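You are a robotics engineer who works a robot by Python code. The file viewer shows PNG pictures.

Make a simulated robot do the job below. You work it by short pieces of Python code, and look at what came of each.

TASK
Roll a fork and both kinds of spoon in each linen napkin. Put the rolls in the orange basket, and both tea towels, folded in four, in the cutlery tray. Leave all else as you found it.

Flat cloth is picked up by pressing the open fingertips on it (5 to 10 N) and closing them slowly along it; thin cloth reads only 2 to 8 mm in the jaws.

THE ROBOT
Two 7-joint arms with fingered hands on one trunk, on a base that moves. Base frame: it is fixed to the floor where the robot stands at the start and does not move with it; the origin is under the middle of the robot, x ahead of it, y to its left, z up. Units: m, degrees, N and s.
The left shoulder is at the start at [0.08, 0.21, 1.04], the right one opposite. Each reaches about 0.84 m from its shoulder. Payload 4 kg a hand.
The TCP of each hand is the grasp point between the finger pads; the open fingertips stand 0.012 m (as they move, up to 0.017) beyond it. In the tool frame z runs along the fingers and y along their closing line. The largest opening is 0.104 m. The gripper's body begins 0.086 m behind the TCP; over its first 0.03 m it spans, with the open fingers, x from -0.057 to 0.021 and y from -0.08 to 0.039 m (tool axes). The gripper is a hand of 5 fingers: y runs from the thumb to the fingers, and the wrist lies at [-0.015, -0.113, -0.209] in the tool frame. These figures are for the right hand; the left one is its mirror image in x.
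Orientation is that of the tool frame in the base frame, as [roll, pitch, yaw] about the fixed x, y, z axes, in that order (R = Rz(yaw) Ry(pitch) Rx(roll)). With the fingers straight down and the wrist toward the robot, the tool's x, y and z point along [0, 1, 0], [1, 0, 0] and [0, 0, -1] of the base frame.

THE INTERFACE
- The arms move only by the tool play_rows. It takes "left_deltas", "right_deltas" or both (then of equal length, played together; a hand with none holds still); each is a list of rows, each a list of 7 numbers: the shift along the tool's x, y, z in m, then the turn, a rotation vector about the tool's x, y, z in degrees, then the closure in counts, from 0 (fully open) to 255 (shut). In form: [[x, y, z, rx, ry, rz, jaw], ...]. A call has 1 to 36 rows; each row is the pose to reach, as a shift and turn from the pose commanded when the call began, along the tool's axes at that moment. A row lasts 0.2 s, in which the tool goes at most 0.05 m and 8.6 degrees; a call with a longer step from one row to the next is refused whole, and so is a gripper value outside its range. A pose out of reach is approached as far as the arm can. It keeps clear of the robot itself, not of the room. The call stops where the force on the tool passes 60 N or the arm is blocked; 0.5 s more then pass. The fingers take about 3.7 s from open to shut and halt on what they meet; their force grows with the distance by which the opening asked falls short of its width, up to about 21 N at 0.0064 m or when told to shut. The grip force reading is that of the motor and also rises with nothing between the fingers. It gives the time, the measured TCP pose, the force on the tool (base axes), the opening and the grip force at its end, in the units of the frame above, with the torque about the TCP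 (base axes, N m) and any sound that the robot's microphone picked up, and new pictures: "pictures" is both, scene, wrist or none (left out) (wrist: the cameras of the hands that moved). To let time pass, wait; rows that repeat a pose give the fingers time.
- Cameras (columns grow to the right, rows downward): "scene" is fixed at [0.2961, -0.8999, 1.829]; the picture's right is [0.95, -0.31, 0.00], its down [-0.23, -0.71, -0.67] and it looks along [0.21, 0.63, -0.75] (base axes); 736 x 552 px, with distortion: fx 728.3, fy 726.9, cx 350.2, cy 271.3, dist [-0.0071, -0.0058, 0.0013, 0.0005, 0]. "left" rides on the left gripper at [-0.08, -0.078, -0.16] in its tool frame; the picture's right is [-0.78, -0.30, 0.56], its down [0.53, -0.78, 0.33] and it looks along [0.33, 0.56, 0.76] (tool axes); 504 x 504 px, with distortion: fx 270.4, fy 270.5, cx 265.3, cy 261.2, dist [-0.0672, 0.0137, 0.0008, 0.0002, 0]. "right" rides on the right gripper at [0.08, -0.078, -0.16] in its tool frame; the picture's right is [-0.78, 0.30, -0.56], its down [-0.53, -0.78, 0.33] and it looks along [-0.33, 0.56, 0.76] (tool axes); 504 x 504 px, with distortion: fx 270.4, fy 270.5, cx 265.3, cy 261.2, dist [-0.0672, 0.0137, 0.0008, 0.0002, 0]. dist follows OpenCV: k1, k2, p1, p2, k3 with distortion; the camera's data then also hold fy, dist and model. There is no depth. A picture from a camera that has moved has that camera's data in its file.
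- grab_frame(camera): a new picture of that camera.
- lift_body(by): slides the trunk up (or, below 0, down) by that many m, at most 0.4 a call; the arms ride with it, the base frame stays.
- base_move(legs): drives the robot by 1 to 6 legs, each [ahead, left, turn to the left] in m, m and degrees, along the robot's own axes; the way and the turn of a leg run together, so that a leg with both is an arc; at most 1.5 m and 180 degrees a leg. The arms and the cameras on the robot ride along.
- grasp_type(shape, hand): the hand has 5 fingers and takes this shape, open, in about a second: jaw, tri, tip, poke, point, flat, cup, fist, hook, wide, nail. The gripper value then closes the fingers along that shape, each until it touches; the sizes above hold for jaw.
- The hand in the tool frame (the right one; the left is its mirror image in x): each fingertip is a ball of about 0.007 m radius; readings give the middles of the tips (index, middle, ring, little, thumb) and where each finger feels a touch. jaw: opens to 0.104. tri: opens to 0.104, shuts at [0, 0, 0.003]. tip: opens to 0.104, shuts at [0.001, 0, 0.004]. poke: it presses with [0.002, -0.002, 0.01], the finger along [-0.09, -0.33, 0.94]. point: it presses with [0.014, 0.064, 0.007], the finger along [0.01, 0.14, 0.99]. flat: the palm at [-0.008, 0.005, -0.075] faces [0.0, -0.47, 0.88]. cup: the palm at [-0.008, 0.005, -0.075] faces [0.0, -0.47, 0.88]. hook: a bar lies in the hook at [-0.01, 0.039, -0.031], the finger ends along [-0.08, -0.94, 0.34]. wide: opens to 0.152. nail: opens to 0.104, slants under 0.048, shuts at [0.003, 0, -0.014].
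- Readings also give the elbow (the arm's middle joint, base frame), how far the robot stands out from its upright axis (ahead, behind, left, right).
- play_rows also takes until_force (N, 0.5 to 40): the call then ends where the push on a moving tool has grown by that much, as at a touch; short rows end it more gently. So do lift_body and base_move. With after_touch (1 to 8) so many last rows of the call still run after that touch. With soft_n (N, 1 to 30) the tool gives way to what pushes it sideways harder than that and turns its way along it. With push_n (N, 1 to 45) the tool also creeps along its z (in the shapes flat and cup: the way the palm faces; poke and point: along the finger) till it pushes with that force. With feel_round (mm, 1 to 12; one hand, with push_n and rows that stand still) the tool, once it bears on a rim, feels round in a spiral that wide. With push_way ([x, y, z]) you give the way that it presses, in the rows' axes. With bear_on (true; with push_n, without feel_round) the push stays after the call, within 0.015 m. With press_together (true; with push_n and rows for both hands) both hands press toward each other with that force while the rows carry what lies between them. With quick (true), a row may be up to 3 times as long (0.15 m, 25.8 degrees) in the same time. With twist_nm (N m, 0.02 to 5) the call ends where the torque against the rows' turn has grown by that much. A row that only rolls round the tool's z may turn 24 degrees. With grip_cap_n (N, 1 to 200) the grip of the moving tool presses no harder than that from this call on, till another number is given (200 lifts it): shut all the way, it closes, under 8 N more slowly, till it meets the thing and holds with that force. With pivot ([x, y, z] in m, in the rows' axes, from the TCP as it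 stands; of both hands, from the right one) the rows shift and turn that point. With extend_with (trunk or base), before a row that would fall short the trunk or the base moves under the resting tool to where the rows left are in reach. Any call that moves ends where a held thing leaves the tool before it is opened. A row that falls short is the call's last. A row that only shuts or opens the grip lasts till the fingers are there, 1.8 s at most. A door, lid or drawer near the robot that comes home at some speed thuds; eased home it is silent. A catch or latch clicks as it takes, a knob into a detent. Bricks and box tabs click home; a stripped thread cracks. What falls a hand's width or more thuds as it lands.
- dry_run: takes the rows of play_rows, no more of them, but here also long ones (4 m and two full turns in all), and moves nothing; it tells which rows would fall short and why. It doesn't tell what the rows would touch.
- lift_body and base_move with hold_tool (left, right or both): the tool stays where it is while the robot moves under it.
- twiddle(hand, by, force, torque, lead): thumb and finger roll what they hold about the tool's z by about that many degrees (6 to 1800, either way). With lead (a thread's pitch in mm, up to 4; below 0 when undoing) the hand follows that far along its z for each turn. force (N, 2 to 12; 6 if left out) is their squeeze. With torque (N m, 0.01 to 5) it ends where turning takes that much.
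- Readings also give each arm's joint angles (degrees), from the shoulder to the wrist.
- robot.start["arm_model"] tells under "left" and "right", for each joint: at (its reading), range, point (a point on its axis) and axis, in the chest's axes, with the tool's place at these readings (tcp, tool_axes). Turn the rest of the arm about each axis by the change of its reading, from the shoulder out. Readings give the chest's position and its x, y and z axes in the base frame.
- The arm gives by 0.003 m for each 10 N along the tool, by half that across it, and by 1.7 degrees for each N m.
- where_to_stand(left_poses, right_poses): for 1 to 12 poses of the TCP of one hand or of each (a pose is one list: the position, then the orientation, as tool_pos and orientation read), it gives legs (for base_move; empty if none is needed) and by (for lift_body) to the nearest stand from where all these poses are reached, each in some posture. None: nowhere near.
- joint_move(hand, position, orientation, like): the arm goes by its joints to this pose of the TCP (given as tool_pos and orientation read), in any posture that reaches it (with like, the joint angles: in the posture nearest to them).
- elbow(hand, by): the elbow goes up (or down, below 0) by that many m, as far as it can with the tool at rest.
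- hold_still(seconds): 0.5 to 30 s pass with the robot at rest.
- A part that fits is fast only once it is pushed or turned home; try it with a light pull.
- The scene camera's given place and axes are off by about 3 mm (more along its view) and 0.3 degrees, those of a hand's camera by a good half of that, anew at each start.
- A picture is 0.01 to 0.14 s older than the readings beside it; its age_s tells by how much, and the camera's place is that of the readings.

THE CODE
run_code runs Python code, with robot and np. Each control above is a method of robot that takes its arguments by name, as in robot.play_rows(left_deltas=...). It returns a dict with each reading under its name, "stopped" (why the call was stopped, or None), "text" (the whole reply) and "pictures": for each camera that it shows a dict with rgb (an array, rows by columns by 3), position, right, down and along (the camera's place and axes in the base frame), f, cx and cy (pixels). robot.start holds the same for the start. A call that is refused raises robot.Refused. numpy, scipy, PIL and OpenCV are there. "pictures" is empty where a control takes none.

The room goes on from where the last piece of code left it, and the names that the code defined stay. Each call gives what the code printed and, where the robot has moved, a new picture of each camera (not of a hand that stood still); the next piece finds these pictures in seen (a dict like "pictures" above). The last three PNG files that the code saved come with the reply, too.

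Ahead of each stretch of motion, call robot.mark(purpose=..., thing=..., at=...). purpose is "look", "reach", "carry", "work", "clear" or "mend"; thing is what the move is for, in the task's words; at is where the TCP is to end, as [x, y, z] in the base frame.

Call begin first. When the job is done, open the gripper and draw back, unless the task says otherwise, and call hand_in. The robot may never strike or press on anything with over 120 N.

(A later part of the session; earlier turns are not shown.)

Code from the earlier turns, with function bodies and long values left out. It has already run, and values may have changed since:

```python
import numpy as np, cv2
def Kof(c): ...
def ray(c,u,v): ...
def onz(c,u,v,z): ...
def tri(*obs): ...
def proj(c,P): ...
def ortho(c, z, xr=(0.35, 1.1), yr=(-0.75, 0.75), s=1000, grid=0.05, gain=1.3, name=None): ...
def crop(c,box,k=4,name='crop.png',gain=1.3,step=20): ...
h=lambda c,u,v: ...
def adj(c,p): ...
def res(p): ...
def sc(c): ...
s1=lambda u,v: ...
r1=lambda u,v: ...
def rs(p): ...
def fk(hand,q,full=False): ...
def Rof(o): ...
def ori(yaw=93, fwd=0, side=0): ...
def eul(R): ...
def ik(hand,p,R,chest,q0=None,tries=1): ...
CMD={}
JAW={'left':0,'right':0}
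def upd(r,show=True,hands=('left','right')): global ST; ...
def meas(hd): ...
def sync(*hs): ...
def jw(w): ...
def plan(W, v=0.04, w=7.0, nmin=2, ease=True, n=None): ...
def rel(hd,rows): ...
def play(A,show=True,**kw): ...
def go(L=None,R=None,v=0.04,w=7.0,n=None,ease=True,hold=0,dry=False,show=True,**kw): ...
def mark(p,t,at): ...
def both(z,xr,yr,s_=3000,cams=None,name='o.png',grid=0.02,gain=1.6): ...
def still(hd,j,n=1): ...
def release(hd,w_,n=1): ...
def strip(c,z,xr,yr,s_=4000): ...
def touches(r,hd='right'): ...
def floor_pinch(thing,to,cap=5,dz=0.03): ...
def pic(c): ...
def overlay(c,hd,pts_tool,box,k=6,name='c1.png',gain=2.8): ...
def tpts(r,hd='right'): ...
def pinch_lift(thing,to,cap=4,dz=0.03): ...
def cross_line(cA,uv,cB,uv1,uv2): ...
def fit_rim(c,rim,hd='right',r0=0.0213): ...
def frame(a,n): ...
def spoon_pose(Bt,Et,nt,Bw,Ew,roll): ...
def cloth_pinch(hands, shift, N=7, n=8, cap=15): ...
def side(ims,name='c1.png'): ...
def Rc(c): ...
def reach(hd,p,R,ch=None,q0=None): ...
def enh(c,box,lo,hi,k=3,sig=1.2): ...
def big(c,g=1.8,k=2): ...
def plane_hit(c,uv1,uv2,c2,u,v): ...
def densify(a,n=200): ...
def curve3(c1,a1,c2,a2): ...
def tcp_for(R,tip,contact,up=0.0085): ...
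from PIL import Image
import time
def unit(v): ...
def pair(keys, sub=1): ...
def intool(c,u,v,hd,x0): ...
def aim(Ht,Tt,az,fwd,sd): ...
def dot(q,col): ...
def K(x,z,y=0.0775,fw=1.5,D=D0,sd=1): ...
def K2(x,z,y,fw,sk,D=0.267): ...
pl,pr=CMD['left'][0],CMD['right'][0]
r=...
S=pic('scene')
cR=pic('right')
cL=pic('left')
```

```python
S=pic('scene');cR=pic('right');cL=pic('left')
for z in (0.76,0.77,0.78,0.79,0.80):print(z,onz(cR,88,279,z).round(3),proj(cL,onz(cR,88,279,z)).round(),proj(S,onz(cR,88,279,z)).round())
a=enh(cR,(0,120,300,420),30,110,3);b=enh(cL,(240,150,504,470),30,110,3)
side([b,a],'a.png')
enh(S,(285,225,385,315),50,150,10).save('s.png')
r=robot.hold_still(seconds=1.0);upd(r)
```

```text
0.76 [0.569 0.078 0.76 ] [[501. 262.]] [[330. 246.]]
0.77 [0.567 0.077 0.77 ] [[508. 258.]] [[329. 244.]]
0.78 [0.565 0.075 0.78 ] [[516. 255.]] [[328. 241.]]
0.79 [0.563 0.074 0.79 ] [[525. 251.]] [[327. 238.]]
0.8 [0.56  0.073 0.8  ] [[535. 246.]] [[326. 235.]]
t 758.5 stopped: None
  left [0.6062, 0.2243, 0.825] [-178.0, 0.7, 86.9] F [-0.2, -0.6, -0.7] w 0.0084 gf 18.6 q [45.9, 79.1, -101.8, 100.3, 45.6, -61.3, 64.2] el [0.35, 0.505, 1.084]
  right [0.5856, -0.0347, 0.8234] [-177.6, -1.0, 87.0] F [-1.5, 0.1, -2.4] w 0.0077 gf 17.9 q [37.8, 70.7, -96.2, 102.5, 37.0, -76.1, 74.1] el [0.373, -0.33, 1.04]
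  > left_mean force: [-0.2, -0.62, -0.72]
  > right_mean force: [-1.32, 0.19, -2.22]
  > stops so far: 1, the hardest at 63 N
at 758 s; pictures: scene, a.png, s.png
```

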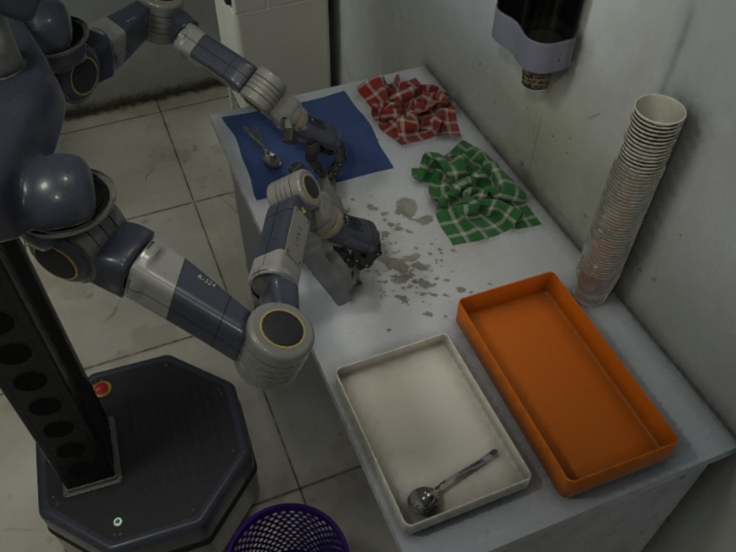

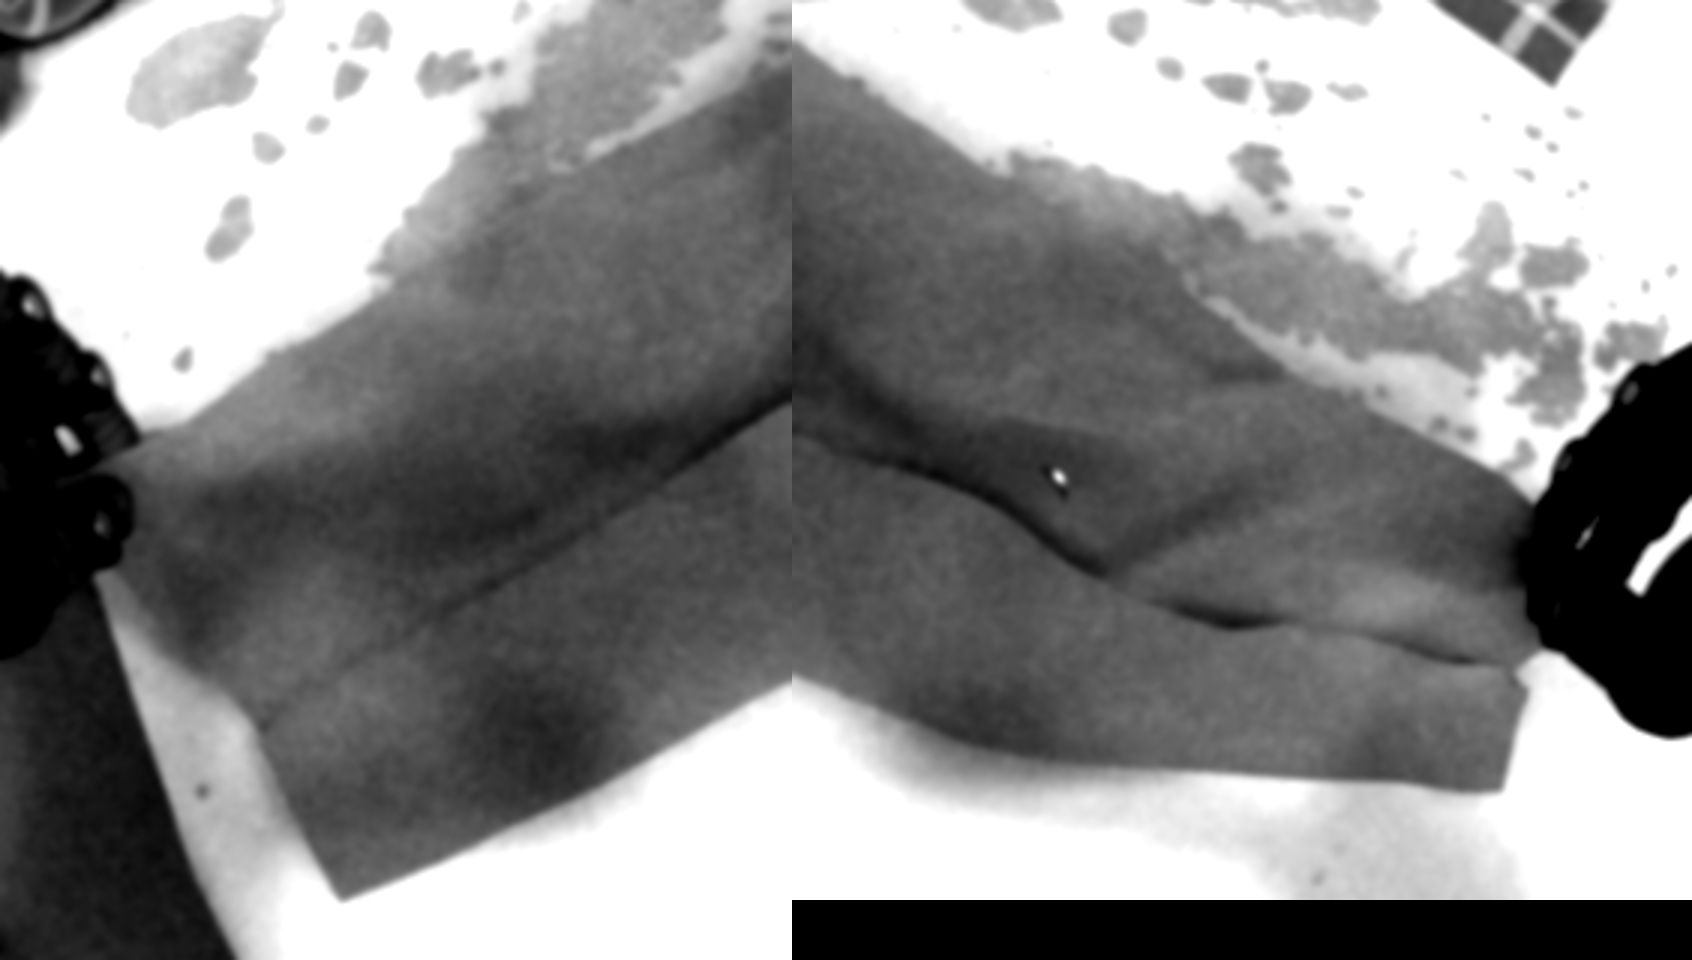

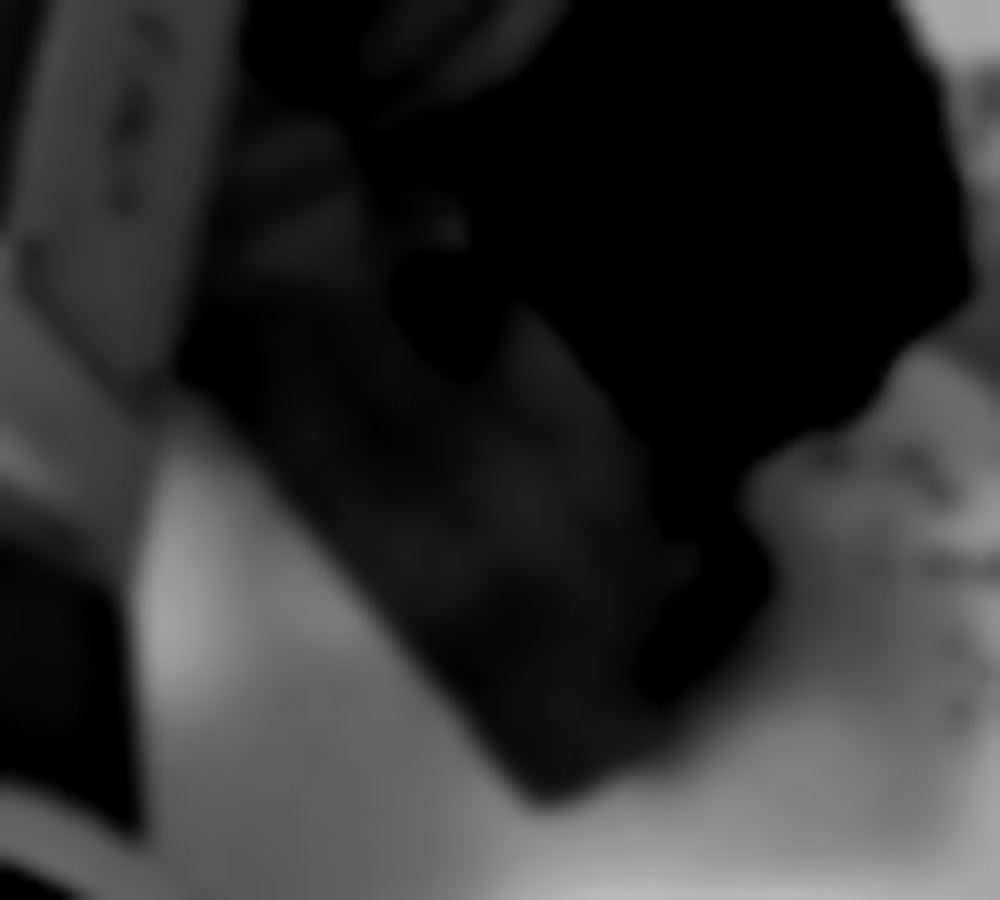

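```python
sync();pl,pr=CMD['left'][0],CMD['right'][0]
mark('work','grey linen napkin',(0.575,-0.035,0.875))
r=go(L=[(pl+[-0.014,0,0.018],None,255),(pl+[-0.018,0,0.052],None,255)],R=[(pr+[-0.012,0,0.018],None,255),(pr+[-0.012,0,0.053],None,255)],v=0.008)
S=pic('scene');cR=pic('right');cL=pic('left')
side([crop(cL,(200,160,504,460),3,None,2.2,20),crop(cR,(30,160,334,460),3,None,2.2,20)],'a.png')
crop(S,(240,130,420,330),5,'s.png',1.7,20)
```

```text
t 760.9 stopped: None
  left [0.588, 0.2247, 0.8767] [-177.5, 0.6, 86.9] F [-0.6, -0.1, -0.6] w 0.0084 gf 18.4 q [47.7, 85.2, -96.3, 106.5, 53.1, -67.1, 63.9] el [0.345, 0.514, 1.114]
  right [0.5736, -0.0349, 0.8763] [-177.6, -1.0, 87.0] F [-1.3, 0.2, -1.5] w 0.0077 gf 18.7 q [37.9, 76.0, -89.9, 107.7, 43.8, -82.8, 73.6] el [0.378, -0.335, 1.064]
  > left joints allow a turn about the tool's z of: [200.0, -130.0]
  > right joints allow a turn about the tool's z of: [120.0, -210.0]
  > stops so far: 1, the hardest at 63 N
at 761 s; pictures: scene, right, left, a.png, s.png
```

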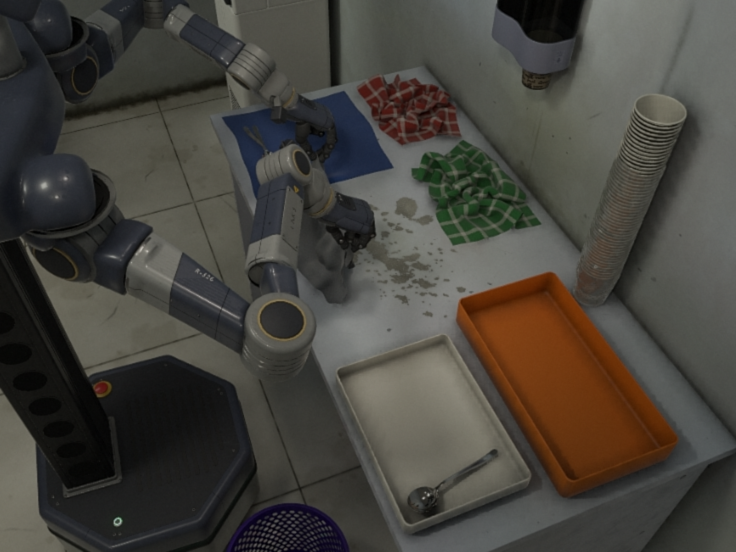

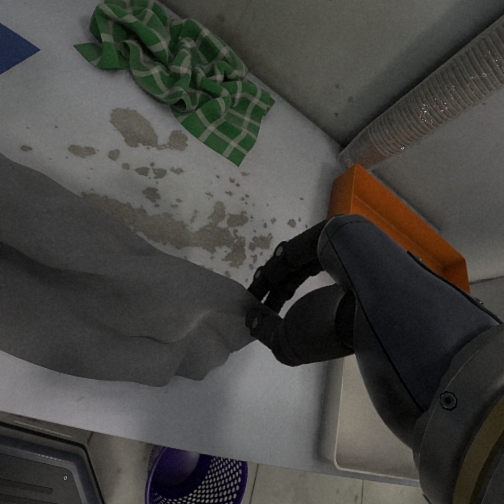

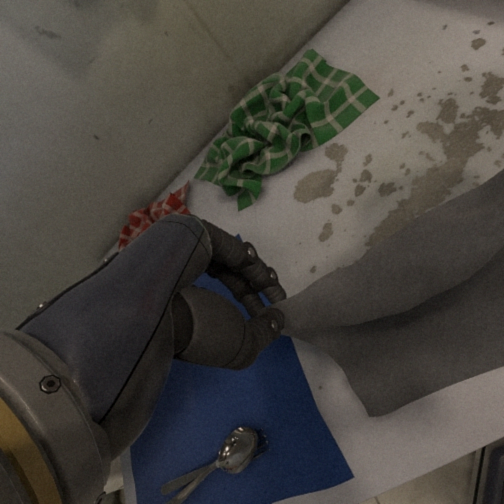

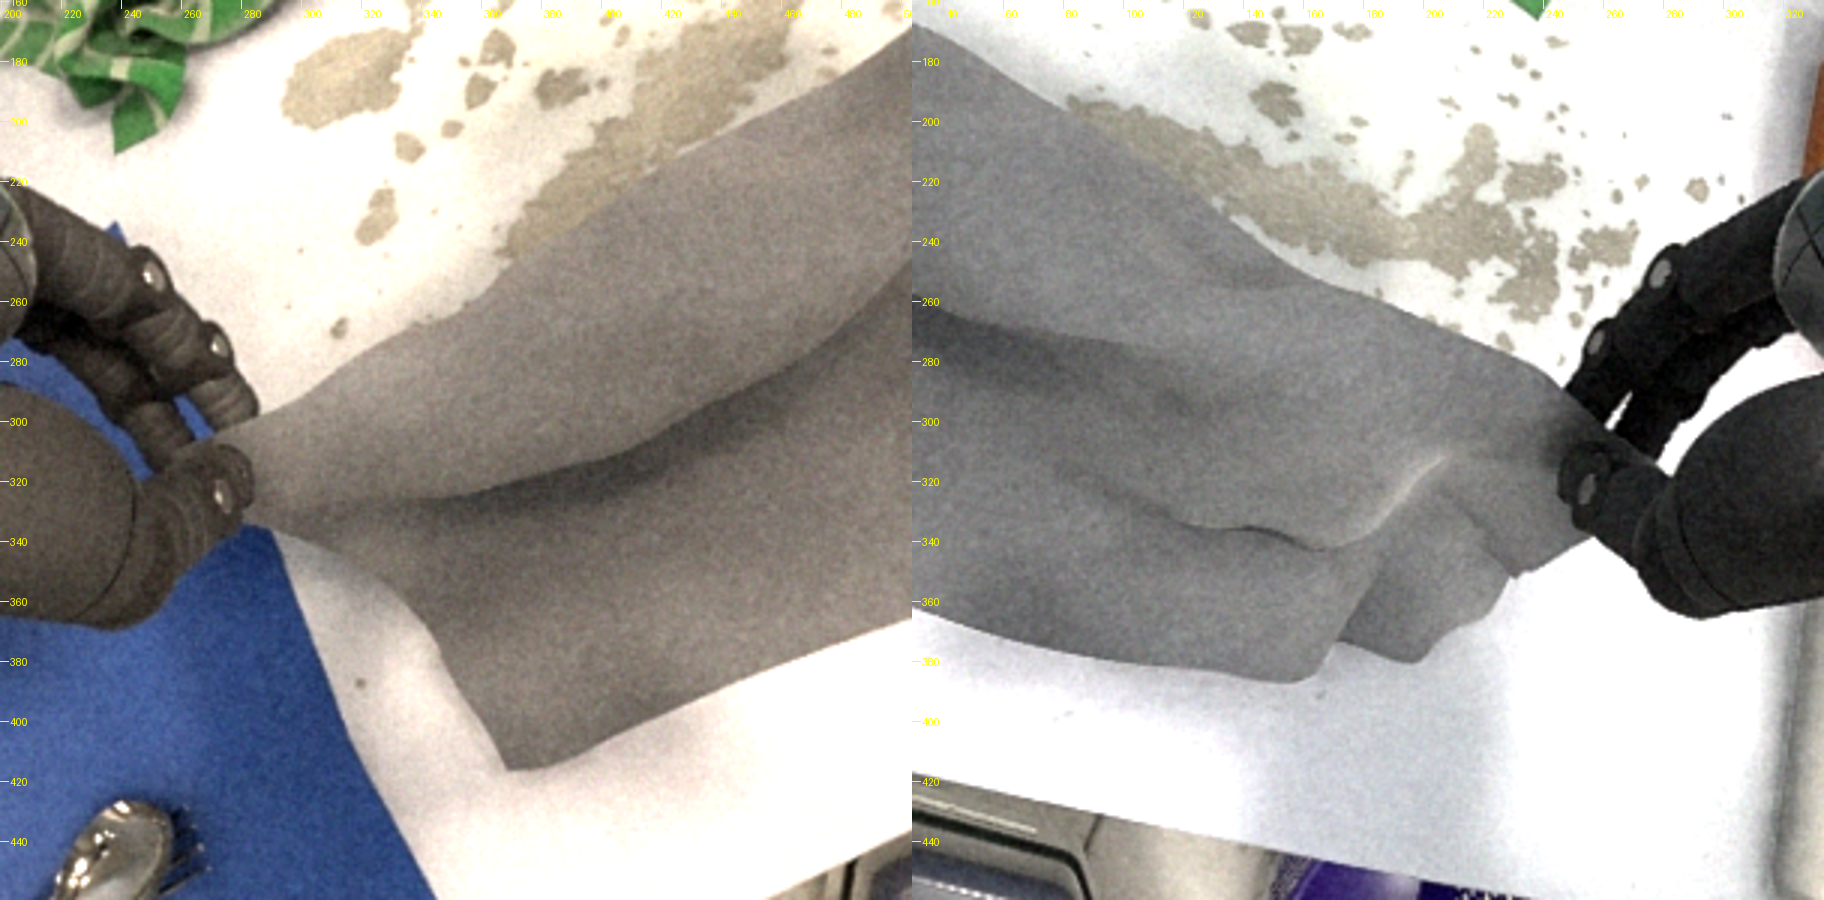

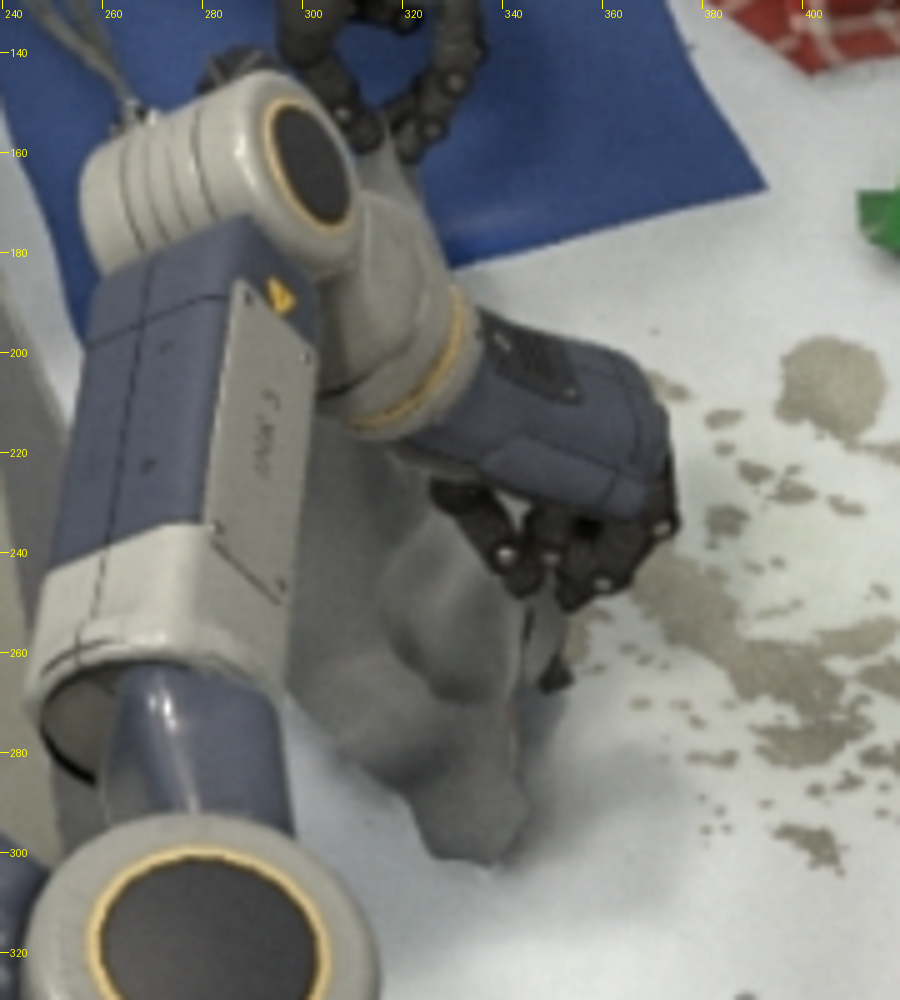

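```python
pl,pr=CMD['left'][0],CMD['right'][0]
mark('work','grey linen napkin',(0.66,-0.036,0.95))
r=go(L=[(pl+[0.003,0,0.05],None,255),((0.668,0.2245,0.95),ori(88,-2,-1),255)],R=[(pr+[0.005,0,0.05],None,255),((0.66,-0.0355,0.95),ori(88,-2,1),255)],v=0.013)
time.sleep(0.8)
S=pic('scene');cR=pic('right');cL=pic('left')
side([crop(cL,(200,160,504,504),3,None,2.0,20),crop(cR,(30,160,334,504),3,None,2.0,20)],'a.png')
crop(S,(270,110,450,320),5,'s.png',1.7,20)
```

```text
t 764.1 stopped: None
  left [0.6684, 0.2245, 0.9495] [-177.9, 1.0, 88.4] F [-0.1, 0.2, 1.3] w 0.0084 gf 18.7 q [39.3, 92.0, -86.6, 88.4, 65.7, -69.6, 51.7] el [0.378, 0.485, 1.147]
  right [0.6601, -0.0362, 0.9497] [-177.9, -0.8, 87.5] F [0.1, 0.5, -1.8] w 0.0077 gf 18.0 q [30.4, 84.8, -79.0, 88.7, 54.7, -82.0, 59.4] el [0.408, -0.308, 1.106]
  > left joints allow a turn about the tool's z of: [120.0, -120.0]
  > right joints allow a turn about the tool's z of: [110.0, -130.0]
  > stops so far: 1, the hardest at 63 N
at 765 s; pictures: scene, right, left, a.png, s.png
```

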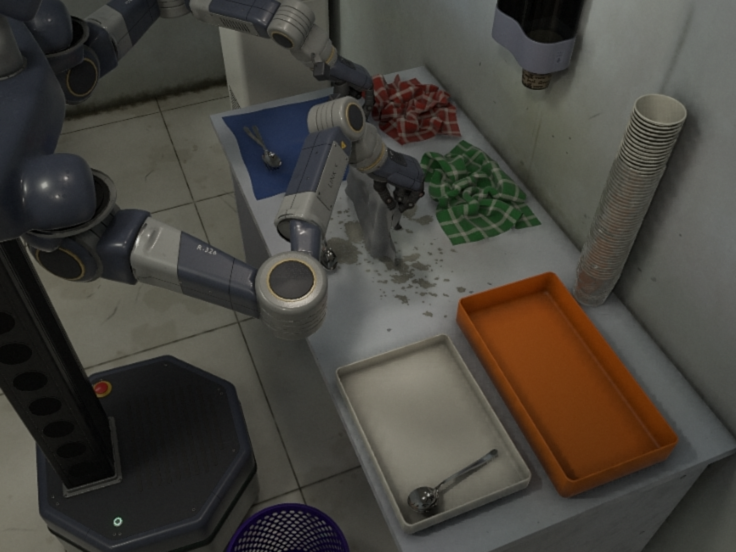

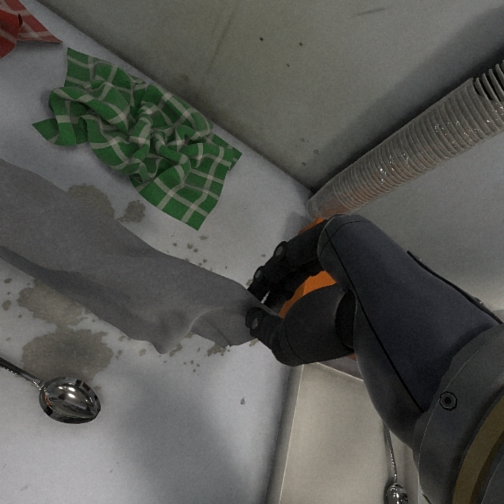

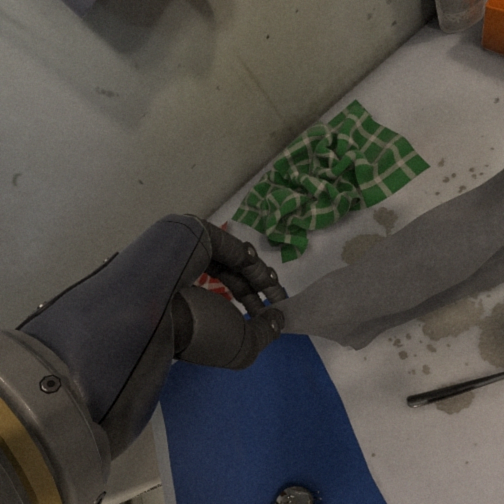

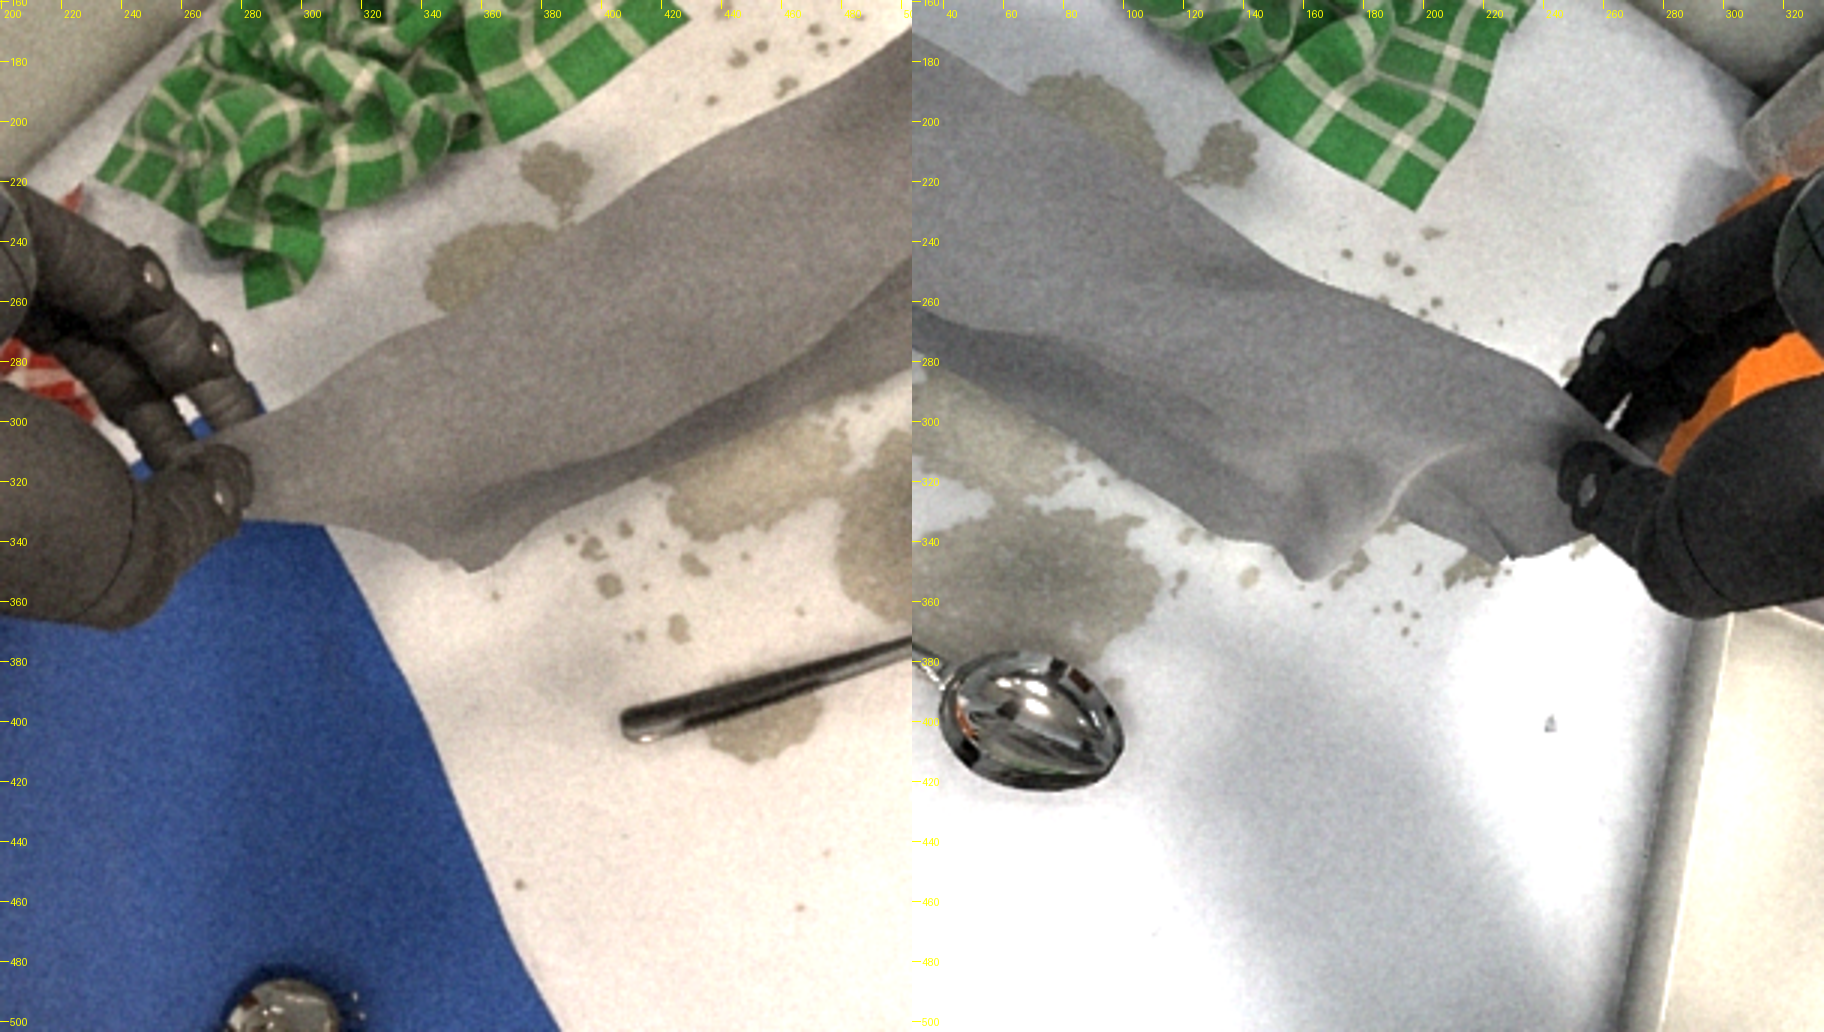

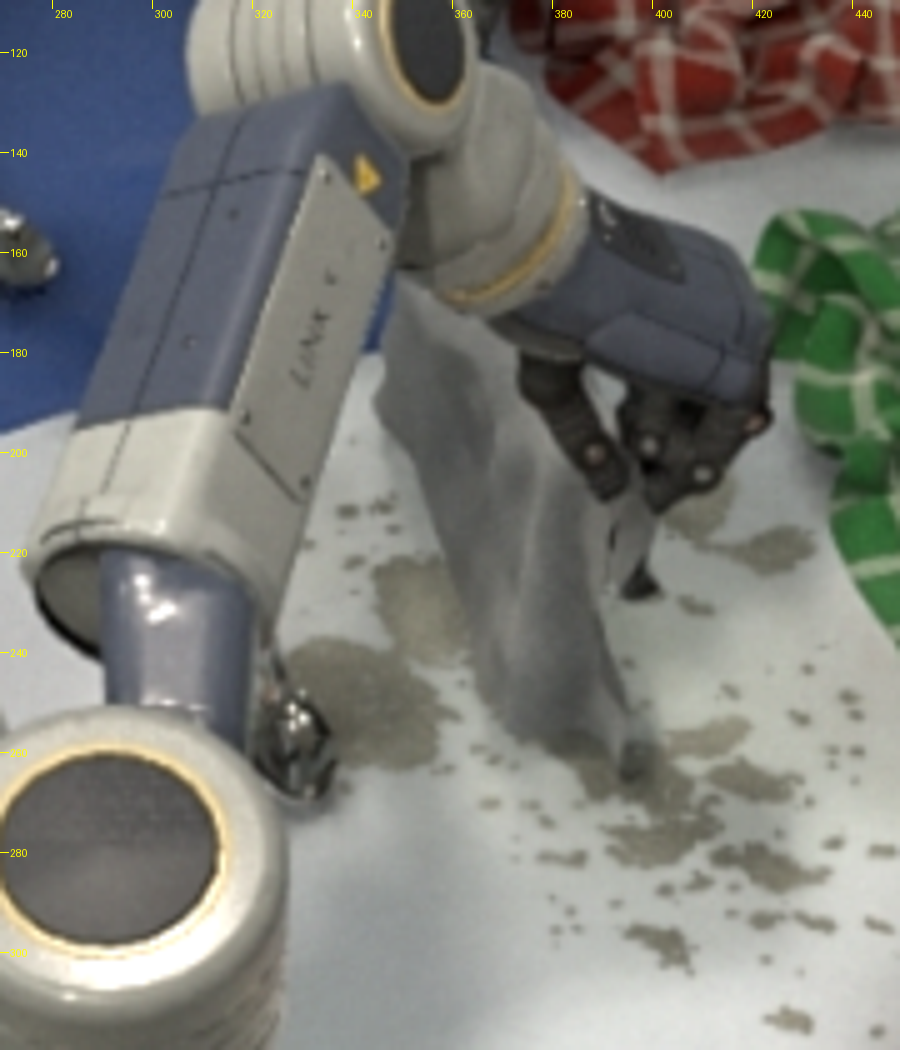

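```python
def K3(x,z,y=0.094,fw=-2,D=0.261,sk=-0.02,yaw=88): return ((x,y,z),unit((sk,-1,0)),D,ori(yaw,fw,-1),ori(yaw,fw,1))
Lw,Rw=pair([K3(0.58,0.955),K3(0.505,0.935,fw=0),K3(0.52,0.895,fw=0),K3(0.59,0.852),K3(0.652,0.82),K3(0.648,0.795),K3(0.628,0.768,fw=1,D=0.264)])
mark('mend','grey linen napkin',Rw[-1][0])
r=go(L=Lw,R=Rw,v=0.018)
S=pic('scene');cR=pic('right');cL=pic('left')
crop(S,(240,130,420,330),5,'s.png',1.7,20)
both(0.755,(0.42,0.74),(-0.12,0.30),2200,[cL,cR],'o.png',gain=2)
```

```text
t 770.7 stopped: None
  left [0.6304, 0.226, 0.7678] [179.3, 1.1, 88.0] F [1.0, -1.4, 1.7] w 0.0084 gf 18.2 q [43.7, 72.7, -107.5, 91.8, 35.6, -53.2, 68.2] el [0.354, 0.493, 1.054]
  right [0.6253, -0.0388, 0.7692] [179.0, -1.0, 87.9] F [0.9, 0.9, 0.3] w 0.0077 gf 17.9 q [36.3, 65.9, -101.0, 91.6, 28.8, -64.7, 73.5] el [0.371, -0.319, 1.018]
  > left joints allow a turn about the tool's z of: [30.0, -160.0]
  > right joints allow a turn about the tool's z of: [150.0, -40.0]
  > stops so far: 1, the hardest at 63 N
at 771 s; pictures: scene, right, left, s.png, o.png
```

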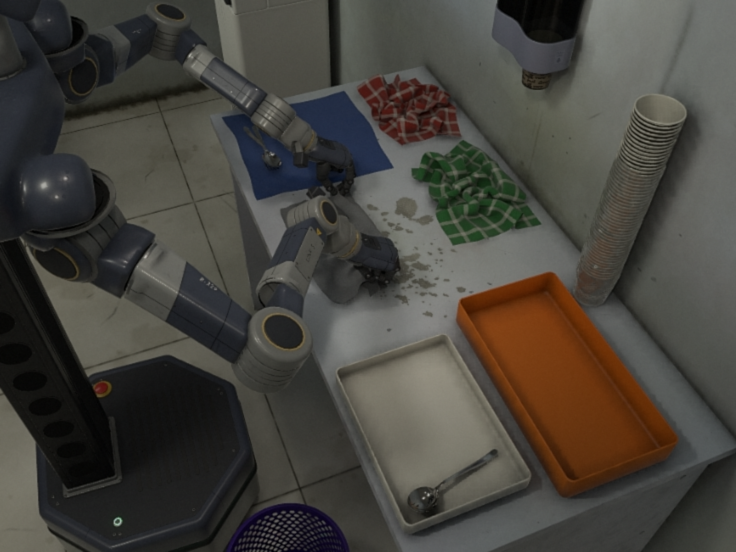

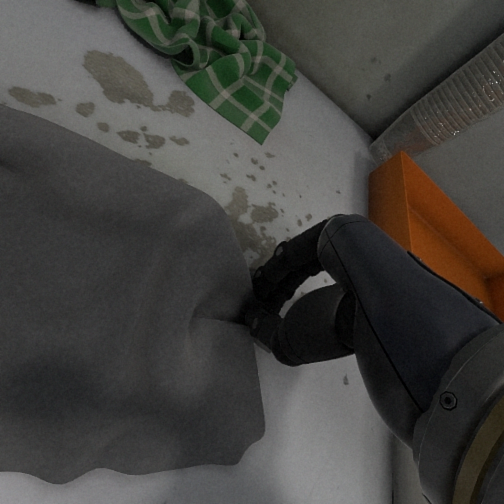

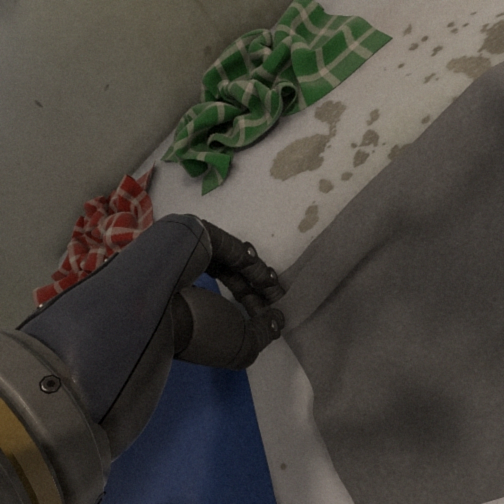

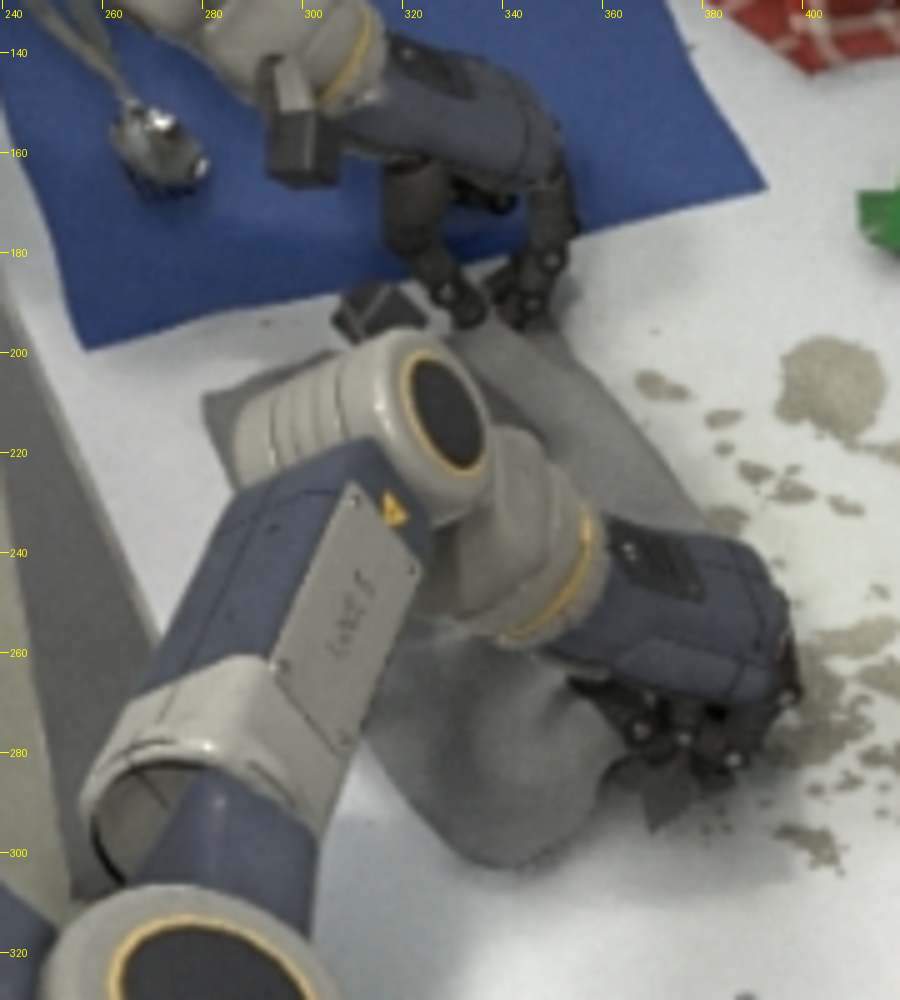

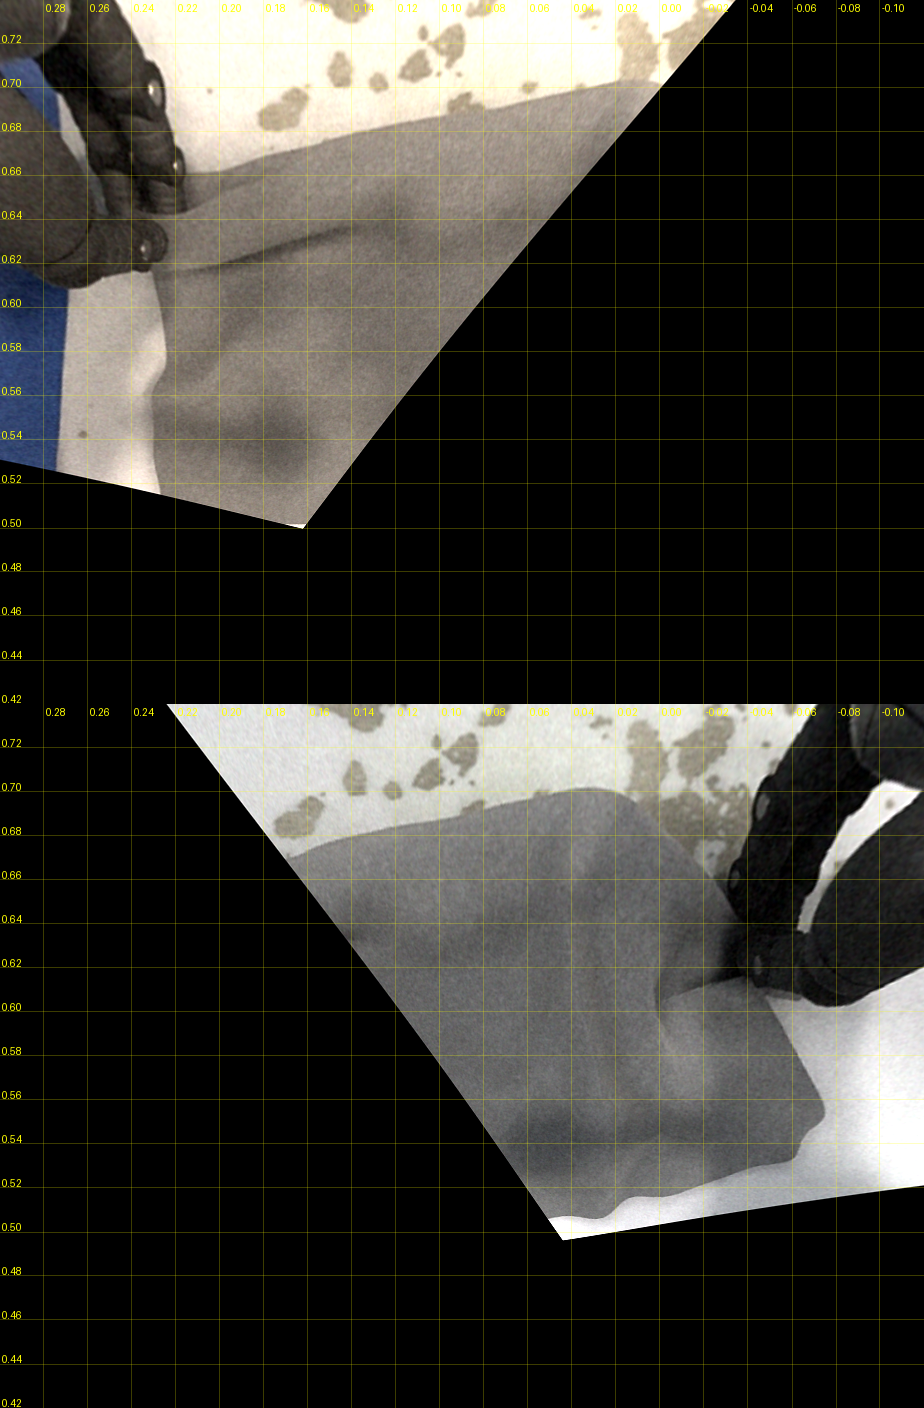

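```python
S=pic('scene');cL=pic('left');cR=pic('right')
print(CMD,JAW)
```

```text
{'left': (array([0.63063947, 0.22597361, 0.768     ]), Rotation.from_matrix(array([[ 0.03519858,  0.99923861,  0.01683004],
                            [ 0.99922799, -0.03489418, -0.01805076],
                            [-0.01744975,  0.01745241, -0.99969541]]))), 'right': (array([ 0.62536053, -0.03797361,  0.768     ]), Rotation.from_matrix(array([[ 0.03458978,  0.99923861,  0.0180482 ],
                            [ 0.99924924, -0.03489418,  0.01683279],
                            [ 0.01744975,  0.01745241, -0.99969541]])))} {'left': 255, 'right': 255}
at 771 s; pictures: none, as the robot has not moved
```

```python
Image.fromarray(S['rgb']).resize((1472,1104),Image.BICUBIC).save('s.png')
side([Image.fromarray(np.clip(cL['rgb']*1.3,0,255).astype(np.uint8)).resize((880,880)),Image.fromarray(np.clip(cR['rgb']*1.3,0,255).astype(np.uint8)).resize((880,880))],'c1.png')
both(0.757,(0.44,0.76),(-0.14,0.30),s_=1300,cams=[S,cL,cR],name='o.png',grid=0.02,gain=1.4)
```

```text
at 771 s; pictures: s.png, c1.png, o.png
```

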